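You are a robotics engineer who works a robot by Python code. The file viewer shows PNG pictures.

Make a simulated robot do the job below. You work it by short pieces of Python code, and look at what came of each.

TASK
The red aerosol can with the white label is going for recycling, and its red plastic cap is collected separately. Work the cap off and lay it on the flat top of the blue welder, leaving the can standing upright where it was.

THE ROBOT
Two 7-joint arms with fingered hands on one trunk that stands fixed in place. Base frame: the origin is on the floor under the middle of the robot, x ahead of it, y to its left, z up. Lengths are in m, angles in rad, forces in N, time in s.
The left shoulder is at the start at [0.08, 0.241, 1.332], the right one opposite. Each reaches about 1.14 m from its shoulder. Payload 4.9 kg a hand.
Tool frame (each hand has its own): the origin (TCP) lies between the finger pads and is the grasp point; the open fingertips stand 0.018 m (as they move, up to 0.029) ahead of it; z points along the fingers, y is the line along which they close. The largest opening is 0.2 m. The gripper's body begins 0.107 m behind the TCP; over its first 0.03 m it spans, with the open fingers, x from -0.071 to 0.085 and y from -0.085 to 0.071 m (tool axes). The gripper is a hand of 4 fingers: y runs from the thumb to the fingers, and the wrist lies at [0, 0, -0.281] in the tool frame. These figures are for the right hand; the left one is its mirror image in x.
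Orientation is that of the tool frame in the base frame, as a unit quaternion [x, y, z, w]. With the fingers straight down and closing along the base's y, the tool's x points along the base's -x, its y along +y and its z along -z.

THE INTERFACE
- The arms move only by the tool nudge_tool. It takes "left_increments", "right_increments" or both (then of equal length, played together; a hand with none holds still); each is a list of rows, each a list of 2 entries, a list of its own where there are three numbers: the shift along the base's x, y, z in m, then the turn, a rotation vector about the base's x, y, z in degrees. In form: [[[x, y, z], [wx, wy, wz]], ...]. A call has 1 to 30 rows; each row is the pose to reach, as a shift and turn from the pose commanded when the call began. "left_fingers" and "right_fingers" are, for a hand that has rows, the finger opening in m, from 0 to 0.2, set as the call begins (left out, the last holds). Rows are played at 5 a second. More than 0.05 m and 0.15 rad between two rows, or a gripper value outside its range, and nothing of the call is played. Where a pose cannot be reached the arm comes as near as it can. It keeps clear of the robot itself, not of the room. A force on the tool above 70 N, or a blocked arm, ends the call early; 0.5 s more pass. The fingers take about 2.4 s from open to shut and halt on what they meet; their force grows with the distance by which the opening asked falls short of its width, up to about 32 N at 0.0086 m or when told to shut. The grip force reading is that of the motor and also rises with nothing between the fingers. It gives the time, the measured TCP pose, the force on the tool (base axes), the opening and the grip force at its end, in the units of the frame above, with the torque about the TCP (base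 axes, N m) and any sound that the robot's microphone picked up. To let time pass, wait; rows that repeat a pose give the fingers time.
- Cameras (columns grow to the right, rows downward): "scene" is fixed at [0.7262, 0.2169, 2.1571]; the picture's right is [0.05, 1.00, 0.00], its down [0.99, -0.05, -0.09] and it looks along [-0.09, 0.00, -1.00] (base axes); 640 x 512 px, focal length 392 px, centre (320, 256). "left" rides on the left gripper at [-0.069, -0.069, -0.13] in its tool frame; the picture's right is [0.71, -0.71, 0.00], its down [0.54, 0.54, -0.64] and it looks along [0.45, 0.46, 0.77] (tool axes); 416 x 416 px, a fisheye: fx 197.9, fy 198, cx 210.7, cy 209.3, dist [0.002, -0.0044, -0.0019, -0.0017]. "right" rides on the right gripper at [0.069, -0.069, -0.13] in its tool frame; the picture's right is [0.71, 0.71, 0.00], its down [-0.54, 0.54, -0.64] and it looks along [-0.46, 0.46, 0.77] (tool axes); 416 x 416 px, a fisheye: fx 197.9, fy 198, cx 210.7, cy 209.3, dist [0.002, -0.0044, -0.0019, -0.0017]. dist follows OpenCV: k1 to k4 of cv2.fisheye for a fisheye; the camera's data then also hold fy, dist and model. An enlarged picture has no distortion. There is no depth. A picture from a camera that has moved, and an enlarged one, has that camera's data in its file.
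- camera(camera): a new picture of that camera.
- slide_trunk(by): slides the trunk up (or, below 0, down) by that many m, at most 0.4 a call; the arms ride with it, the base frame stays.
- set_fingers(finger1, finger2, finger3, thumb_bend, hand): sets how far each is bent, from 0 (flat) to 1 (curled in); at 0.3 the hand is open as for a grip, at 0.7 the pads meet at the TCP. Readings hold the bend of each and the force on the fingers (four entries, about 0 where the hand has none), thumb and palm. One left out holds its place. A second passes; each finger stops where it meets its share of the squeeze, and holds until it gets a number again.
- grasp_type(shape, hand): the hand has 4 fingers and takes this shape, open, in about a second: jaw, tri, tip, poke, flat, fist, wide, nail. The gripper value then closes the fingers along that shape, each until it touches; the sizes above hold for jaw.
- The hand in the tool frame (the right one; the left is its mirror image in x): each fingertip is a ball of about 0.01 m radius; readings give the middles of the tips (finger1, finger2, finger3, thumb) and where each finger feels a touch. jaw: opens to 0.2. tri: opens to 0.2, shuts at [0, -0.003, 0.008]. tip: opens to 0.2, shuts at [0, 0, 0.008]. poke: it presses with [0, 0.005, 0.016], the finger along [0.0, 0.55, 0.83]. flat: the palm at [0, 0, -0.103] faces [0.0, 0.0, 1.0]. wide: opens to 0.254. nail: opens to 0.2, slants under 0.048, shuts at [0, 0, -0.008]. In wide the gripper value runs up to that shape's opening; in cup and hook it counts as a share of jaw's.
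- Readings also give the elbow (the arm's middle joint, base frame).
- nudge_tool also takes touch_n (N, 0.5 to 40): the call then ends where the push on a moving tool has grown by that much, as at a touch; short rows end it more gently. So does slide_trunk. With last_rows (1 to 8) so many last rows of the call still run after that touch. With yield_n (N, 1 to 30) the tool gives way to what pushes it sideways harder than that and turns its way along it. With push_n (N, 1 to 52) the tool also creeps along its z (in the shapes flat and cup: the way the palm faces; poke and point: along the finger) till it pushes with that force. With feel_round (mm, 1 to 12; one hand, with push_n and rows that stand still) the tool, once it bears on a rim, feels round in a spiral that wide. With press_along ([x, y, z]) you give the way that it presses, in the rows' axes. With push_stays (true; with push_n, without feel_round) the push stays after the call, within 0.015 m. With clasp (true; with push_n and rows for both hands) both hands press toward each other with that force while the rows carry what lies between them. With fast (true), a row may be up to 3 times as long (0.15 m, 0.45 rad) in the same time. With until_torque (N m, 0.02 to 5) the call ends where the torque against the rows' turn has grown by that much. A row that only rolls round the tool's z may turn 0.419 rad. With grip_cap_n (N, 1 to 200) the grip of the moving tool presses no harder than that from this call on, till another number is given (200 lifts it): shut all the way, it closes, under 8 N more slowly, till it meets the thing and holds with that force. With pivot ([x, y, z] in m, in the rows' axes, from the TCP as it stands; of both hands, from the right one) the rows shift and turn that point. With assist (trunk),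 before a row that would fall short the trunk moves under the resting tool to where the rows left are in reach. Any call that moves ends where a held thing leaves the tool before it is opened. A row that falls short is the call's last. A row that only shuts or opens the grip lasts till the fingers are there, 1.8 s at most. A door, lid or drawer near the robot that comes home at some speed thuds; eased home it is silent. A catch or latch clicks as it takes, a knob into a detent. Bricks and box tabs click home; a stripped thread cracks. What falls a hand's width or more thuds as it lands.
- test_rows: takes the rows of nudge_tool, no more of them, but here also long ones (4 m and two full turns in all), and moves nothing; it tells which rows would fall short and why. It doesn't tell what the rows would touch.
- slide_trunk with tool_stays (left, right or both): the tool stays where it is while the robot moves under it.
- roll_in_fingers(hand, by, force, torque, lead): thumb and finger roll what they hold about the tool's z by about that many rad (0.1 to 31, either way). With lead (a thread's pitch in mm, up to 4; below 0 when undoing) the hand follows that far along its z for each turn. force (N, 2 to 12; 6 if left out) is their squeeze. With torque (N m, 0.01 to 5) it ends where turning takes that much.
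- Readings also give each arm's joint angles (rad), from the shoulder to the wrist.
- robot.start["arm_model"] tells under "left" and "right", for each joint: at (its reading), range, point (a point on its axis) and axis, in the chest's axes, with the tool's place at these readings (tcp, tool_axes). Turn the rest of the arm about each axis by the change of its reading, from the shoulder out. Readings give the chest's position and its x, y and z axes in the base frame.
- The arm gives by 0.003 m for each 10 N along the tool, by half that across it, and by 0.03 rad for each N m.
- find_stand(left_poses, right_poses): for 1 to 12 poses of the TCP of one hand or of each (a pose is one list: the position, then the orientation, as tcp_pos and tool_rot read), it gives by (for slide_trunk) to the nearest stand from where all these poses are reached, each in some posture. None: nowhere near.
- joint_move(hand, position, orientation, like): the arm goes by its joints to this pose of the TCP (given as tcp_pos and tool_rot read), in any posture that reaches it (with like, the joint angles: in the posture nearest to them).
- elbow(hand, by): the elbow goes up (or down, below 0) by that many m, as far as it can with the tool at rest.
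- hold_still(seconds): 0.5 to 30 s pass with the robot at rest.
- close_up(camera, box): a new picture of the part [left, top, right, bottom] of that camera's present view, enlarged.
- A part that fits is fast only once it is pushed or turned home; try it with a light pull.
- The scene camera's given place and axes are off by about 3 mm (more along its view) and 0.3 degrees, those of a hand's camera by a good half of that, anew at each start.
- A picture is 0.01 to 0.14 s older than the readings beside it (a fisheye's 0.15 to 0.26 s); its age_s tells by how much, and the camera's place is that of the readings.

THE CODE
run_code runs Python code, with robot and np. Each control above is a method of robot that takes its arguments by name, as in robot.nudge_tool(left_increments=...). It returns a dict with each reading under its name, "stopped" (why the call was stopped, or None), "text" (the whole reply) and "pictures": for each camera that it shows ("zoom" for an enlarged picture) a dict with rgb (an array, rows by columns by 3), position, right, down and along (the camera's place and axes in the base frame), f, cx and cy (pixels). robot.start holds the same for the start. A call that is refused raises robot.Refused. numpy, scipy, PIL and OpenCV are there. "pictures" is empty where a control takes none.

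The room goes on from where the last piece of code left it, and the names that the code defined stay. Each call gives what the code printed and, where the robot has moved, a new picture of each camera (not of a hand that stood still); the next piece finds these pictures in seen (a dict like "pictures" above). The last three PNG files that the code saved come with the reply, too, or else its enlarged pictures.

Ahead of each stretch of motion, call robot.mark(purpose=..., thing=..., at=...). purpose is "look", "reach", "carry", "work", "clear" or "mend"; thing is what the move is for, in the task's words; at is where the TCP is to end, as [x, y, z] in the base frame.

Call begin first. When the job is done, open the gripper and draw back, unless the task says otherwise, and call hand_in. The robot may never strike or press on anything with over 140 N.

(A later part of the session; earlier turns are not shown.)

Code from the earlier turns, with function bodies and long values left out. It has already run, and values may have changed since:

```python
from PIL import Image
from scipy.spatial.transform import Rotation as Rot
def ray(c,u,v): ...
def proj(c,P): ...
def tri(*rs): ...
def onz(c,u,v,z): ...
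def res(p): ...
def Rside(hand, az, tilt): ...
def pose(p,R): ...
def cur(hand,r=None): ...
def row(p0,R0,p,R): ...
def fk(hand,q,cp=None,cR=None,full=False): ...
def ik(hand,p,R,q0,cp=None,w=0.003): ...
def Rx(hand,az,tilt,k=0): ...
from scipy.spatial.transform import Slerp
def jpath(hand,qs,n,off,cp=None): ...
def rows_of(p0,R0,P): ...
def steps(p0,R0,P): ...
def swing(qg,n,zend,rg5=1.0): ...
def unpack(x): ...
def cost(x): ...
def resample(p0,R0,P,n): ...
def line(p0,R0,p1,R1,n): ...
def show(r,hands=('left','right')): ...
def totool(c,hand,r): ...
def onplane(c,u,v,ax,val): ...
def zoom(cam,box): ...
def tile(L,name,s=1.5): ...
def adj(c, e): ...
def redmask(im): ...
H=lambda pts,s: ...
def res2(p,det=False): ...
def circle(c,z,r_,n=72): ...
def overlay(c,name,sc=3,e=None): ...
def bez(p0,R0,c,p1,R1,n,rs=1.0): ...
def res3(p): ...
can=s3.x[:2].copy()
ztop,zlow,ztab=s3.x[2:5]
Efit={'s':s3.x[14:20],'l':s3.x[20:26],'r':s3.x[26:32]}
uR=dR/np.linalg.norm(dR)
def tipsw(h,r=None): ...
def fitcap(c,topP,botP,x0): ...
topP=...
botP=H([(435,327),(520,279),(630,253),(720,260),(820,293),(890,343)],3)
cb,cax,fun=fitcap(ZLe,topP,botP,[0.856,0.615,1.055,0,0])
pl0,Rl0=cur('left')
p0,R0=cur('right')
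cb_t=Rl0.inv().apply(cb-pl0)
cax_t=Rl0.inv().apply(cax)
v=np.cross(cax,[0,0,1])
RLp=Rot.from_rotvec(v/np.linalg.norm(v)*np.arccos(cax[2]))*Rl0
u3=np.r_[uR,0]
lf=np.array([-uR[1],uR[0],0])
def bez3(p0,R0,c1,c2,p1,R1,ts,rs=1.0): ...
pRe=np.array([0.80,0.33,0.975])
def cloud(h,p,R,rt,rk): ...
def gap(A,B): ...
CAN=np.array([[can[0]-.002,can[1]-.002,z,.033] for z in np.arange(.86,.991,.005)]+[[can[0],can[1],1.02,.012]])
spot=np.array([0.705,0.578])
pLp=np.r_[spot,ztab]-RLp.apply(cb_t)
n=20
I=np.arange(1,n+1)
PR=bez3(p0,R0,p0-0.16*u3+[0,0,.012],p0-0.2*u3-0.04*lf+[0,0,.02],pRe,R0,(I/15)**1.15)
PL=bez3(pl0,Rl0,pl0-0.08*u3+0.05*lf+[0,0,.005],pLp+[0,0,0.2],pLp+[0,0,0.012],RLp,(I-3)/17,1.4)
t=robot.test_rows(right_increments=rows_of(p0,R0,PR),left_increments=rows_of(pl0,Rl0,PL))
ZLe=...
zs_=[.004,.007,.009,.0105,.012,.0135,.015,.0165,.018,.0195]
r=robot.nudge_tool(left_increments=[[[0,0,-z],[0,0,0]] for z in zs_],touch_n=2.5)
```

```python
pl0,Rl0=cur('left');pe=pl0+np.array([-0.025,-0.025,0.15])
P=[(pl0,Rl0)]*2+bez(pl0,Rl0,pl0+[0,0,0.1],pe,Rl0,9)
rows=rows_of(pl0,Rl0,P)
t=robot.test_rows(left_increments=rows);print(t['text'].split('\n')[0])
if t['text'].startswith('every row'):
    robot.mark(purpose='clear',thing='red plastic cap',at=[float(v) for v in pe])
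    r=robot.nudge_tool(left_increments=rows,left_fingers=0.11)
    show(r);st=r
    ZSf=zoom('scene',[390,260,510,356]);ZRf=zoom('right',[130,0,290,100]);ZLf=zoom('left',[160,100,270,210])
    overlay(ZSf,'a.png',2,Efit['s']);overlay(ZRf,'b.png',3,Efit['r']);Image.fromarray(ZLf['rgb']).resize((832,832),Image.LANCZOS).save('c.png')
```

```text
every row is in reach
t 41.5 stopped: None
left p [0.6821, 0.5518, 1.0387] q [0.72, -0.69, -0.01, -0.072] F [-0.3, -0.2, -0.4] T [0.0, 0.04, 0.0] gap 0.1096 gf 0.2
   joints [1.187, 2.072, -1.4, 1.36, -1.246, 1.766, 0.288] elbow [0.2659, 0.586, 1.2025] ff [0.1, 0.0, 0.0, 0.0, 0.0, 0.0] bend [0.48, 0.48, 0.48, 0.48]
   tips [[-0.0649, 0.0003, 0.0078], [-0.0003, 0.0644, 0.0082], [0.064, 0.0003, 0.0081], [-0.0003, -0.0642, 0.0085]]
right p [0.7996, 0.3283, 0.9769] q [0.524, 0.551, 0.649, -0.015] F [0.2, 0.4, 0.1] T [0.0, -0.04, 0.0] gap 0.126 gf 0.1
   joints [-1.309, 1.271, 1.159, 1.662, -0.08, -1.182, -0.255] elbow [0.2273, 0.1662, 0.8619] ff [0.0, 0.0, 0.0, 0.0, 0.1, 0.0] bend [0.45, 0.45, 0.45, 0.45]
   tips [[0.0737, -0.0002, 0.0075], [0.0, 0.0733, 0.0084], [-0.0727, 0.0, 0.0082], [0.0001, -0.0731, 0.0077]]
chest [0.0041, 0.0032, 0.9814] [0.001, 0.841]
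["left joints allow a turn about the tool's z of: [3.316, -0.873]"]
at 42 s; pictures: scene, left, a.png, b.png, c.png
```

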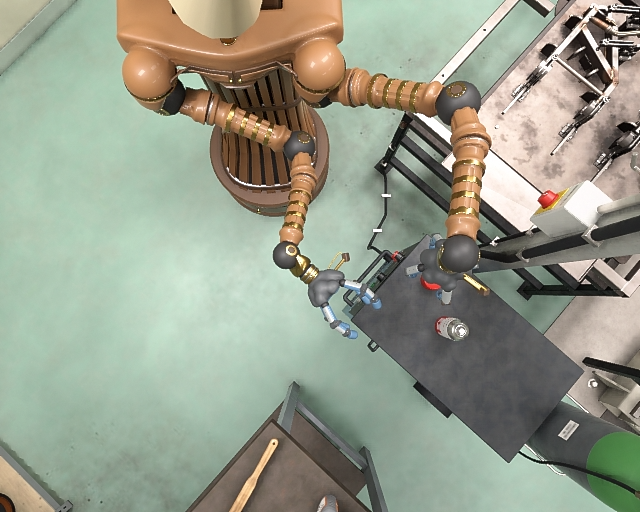

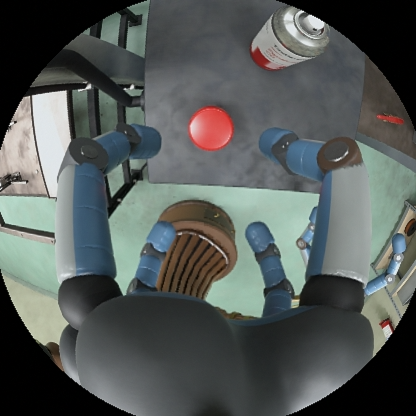

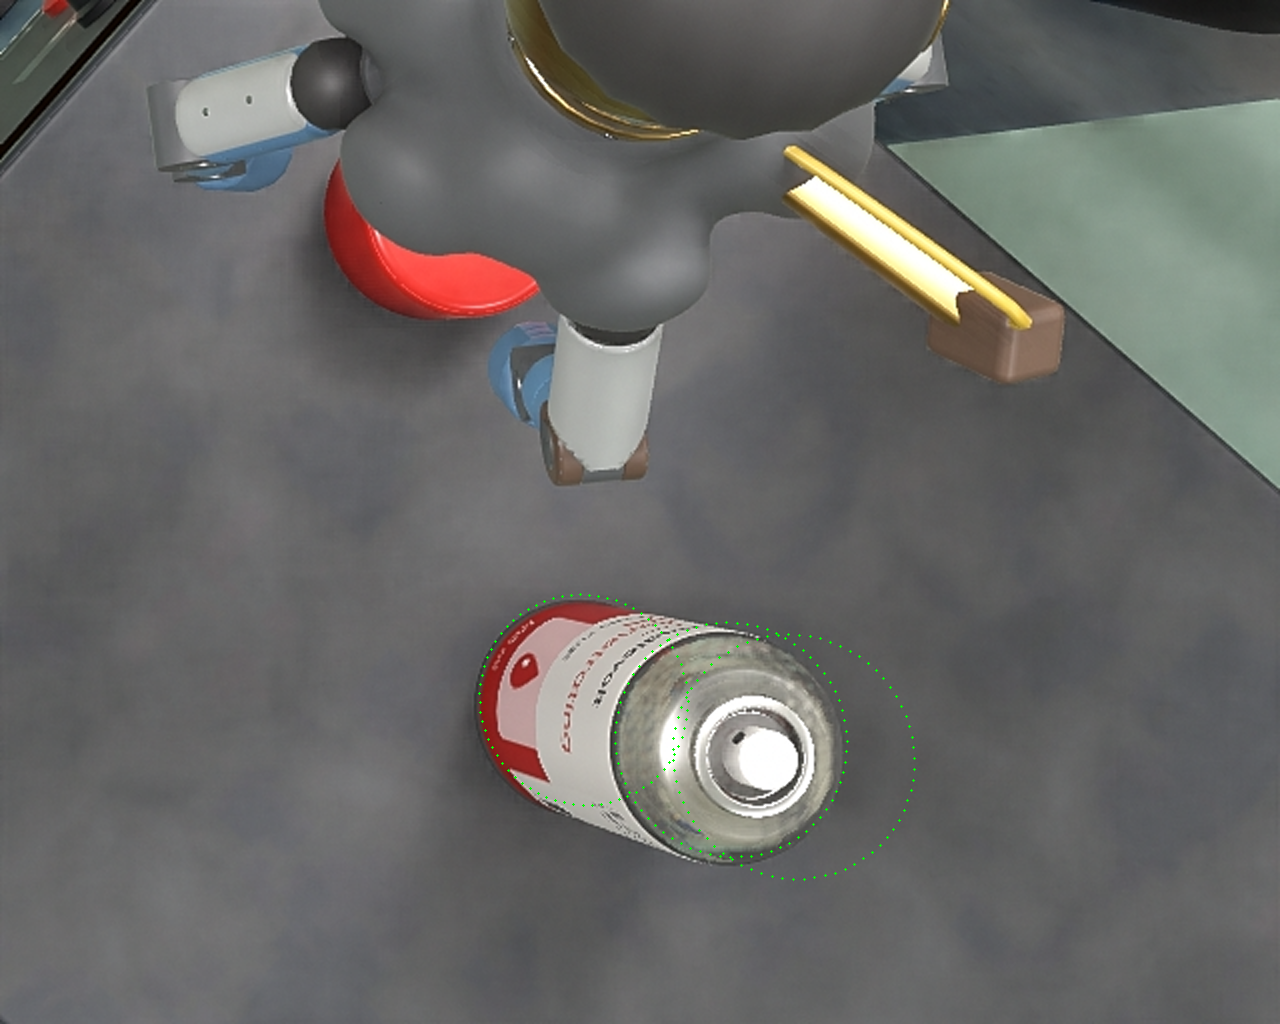

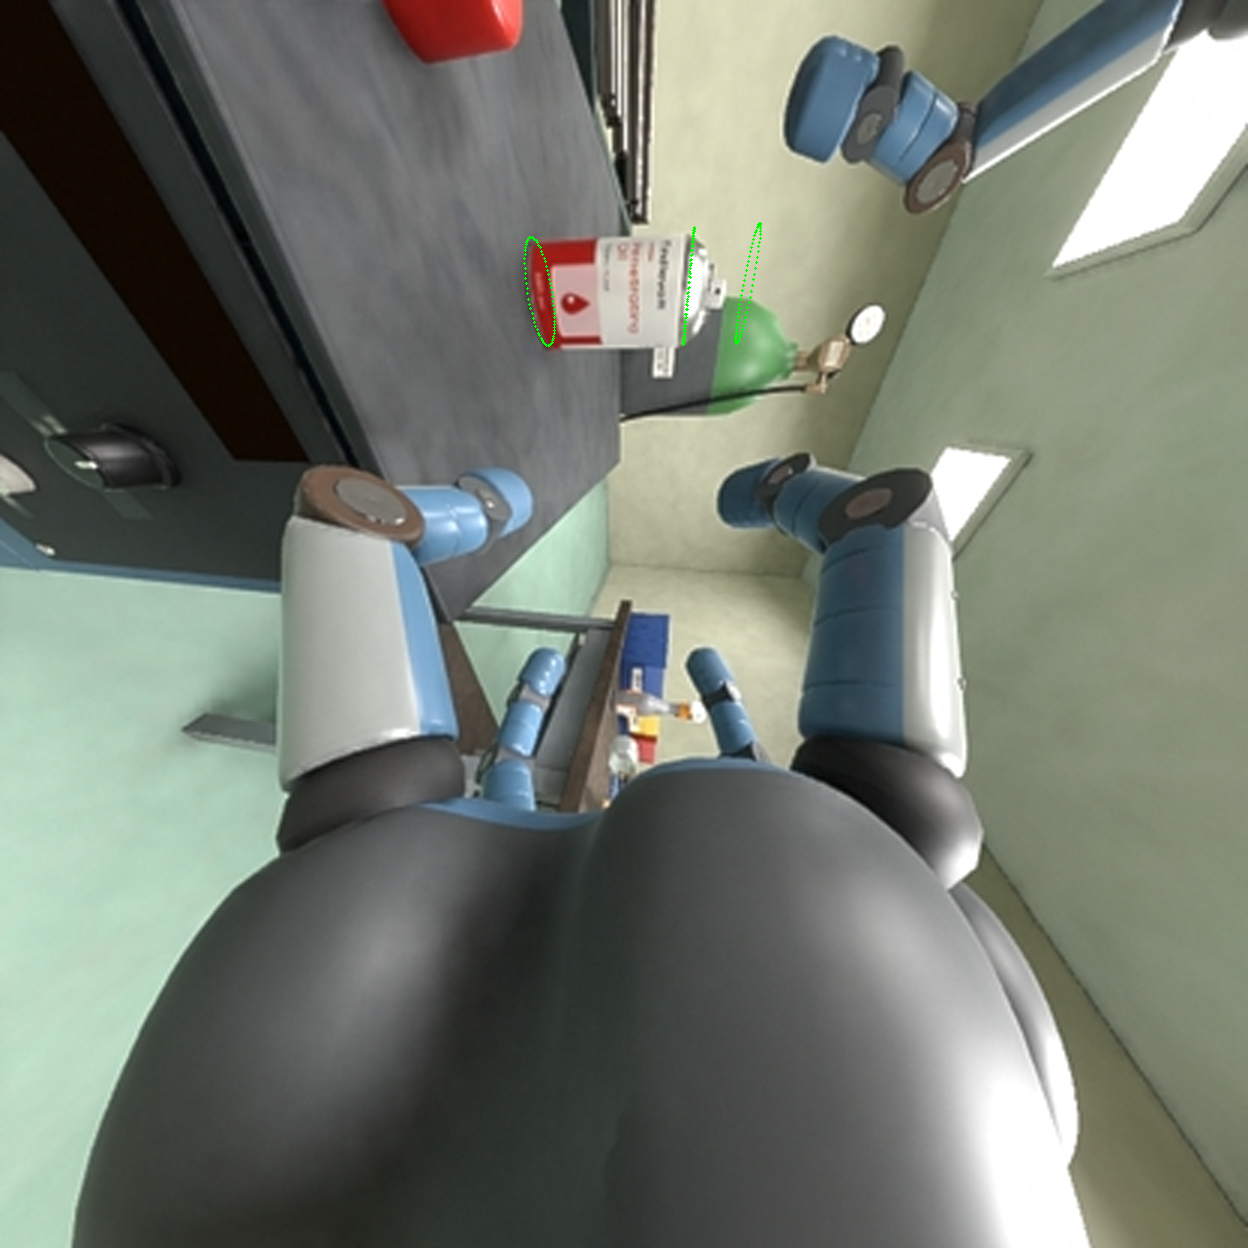

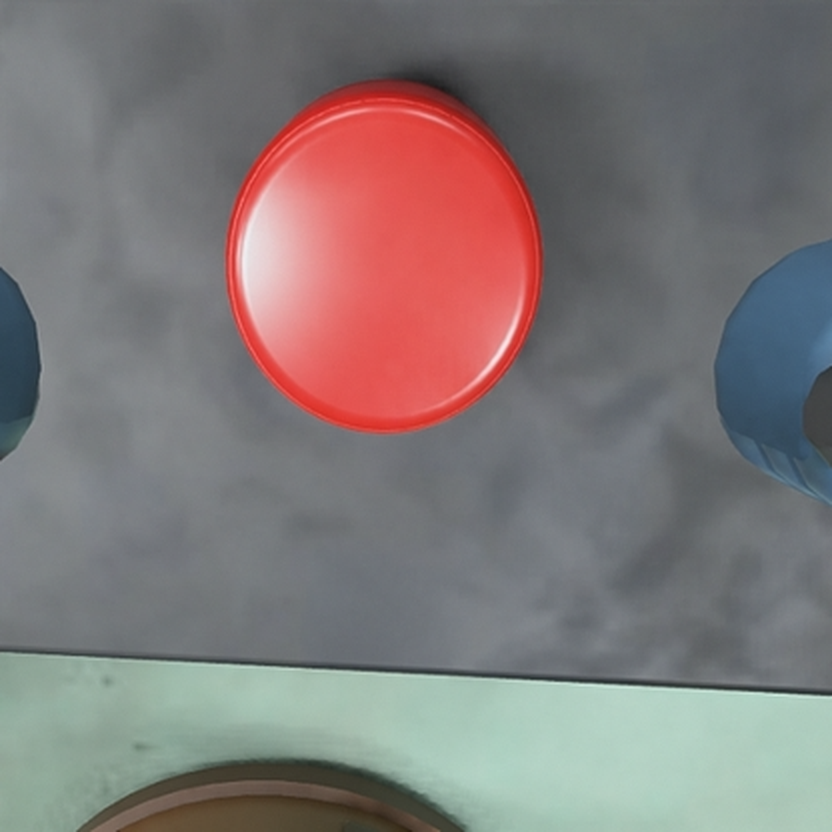

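Request:
hand_in()

```text
Handed in.
```

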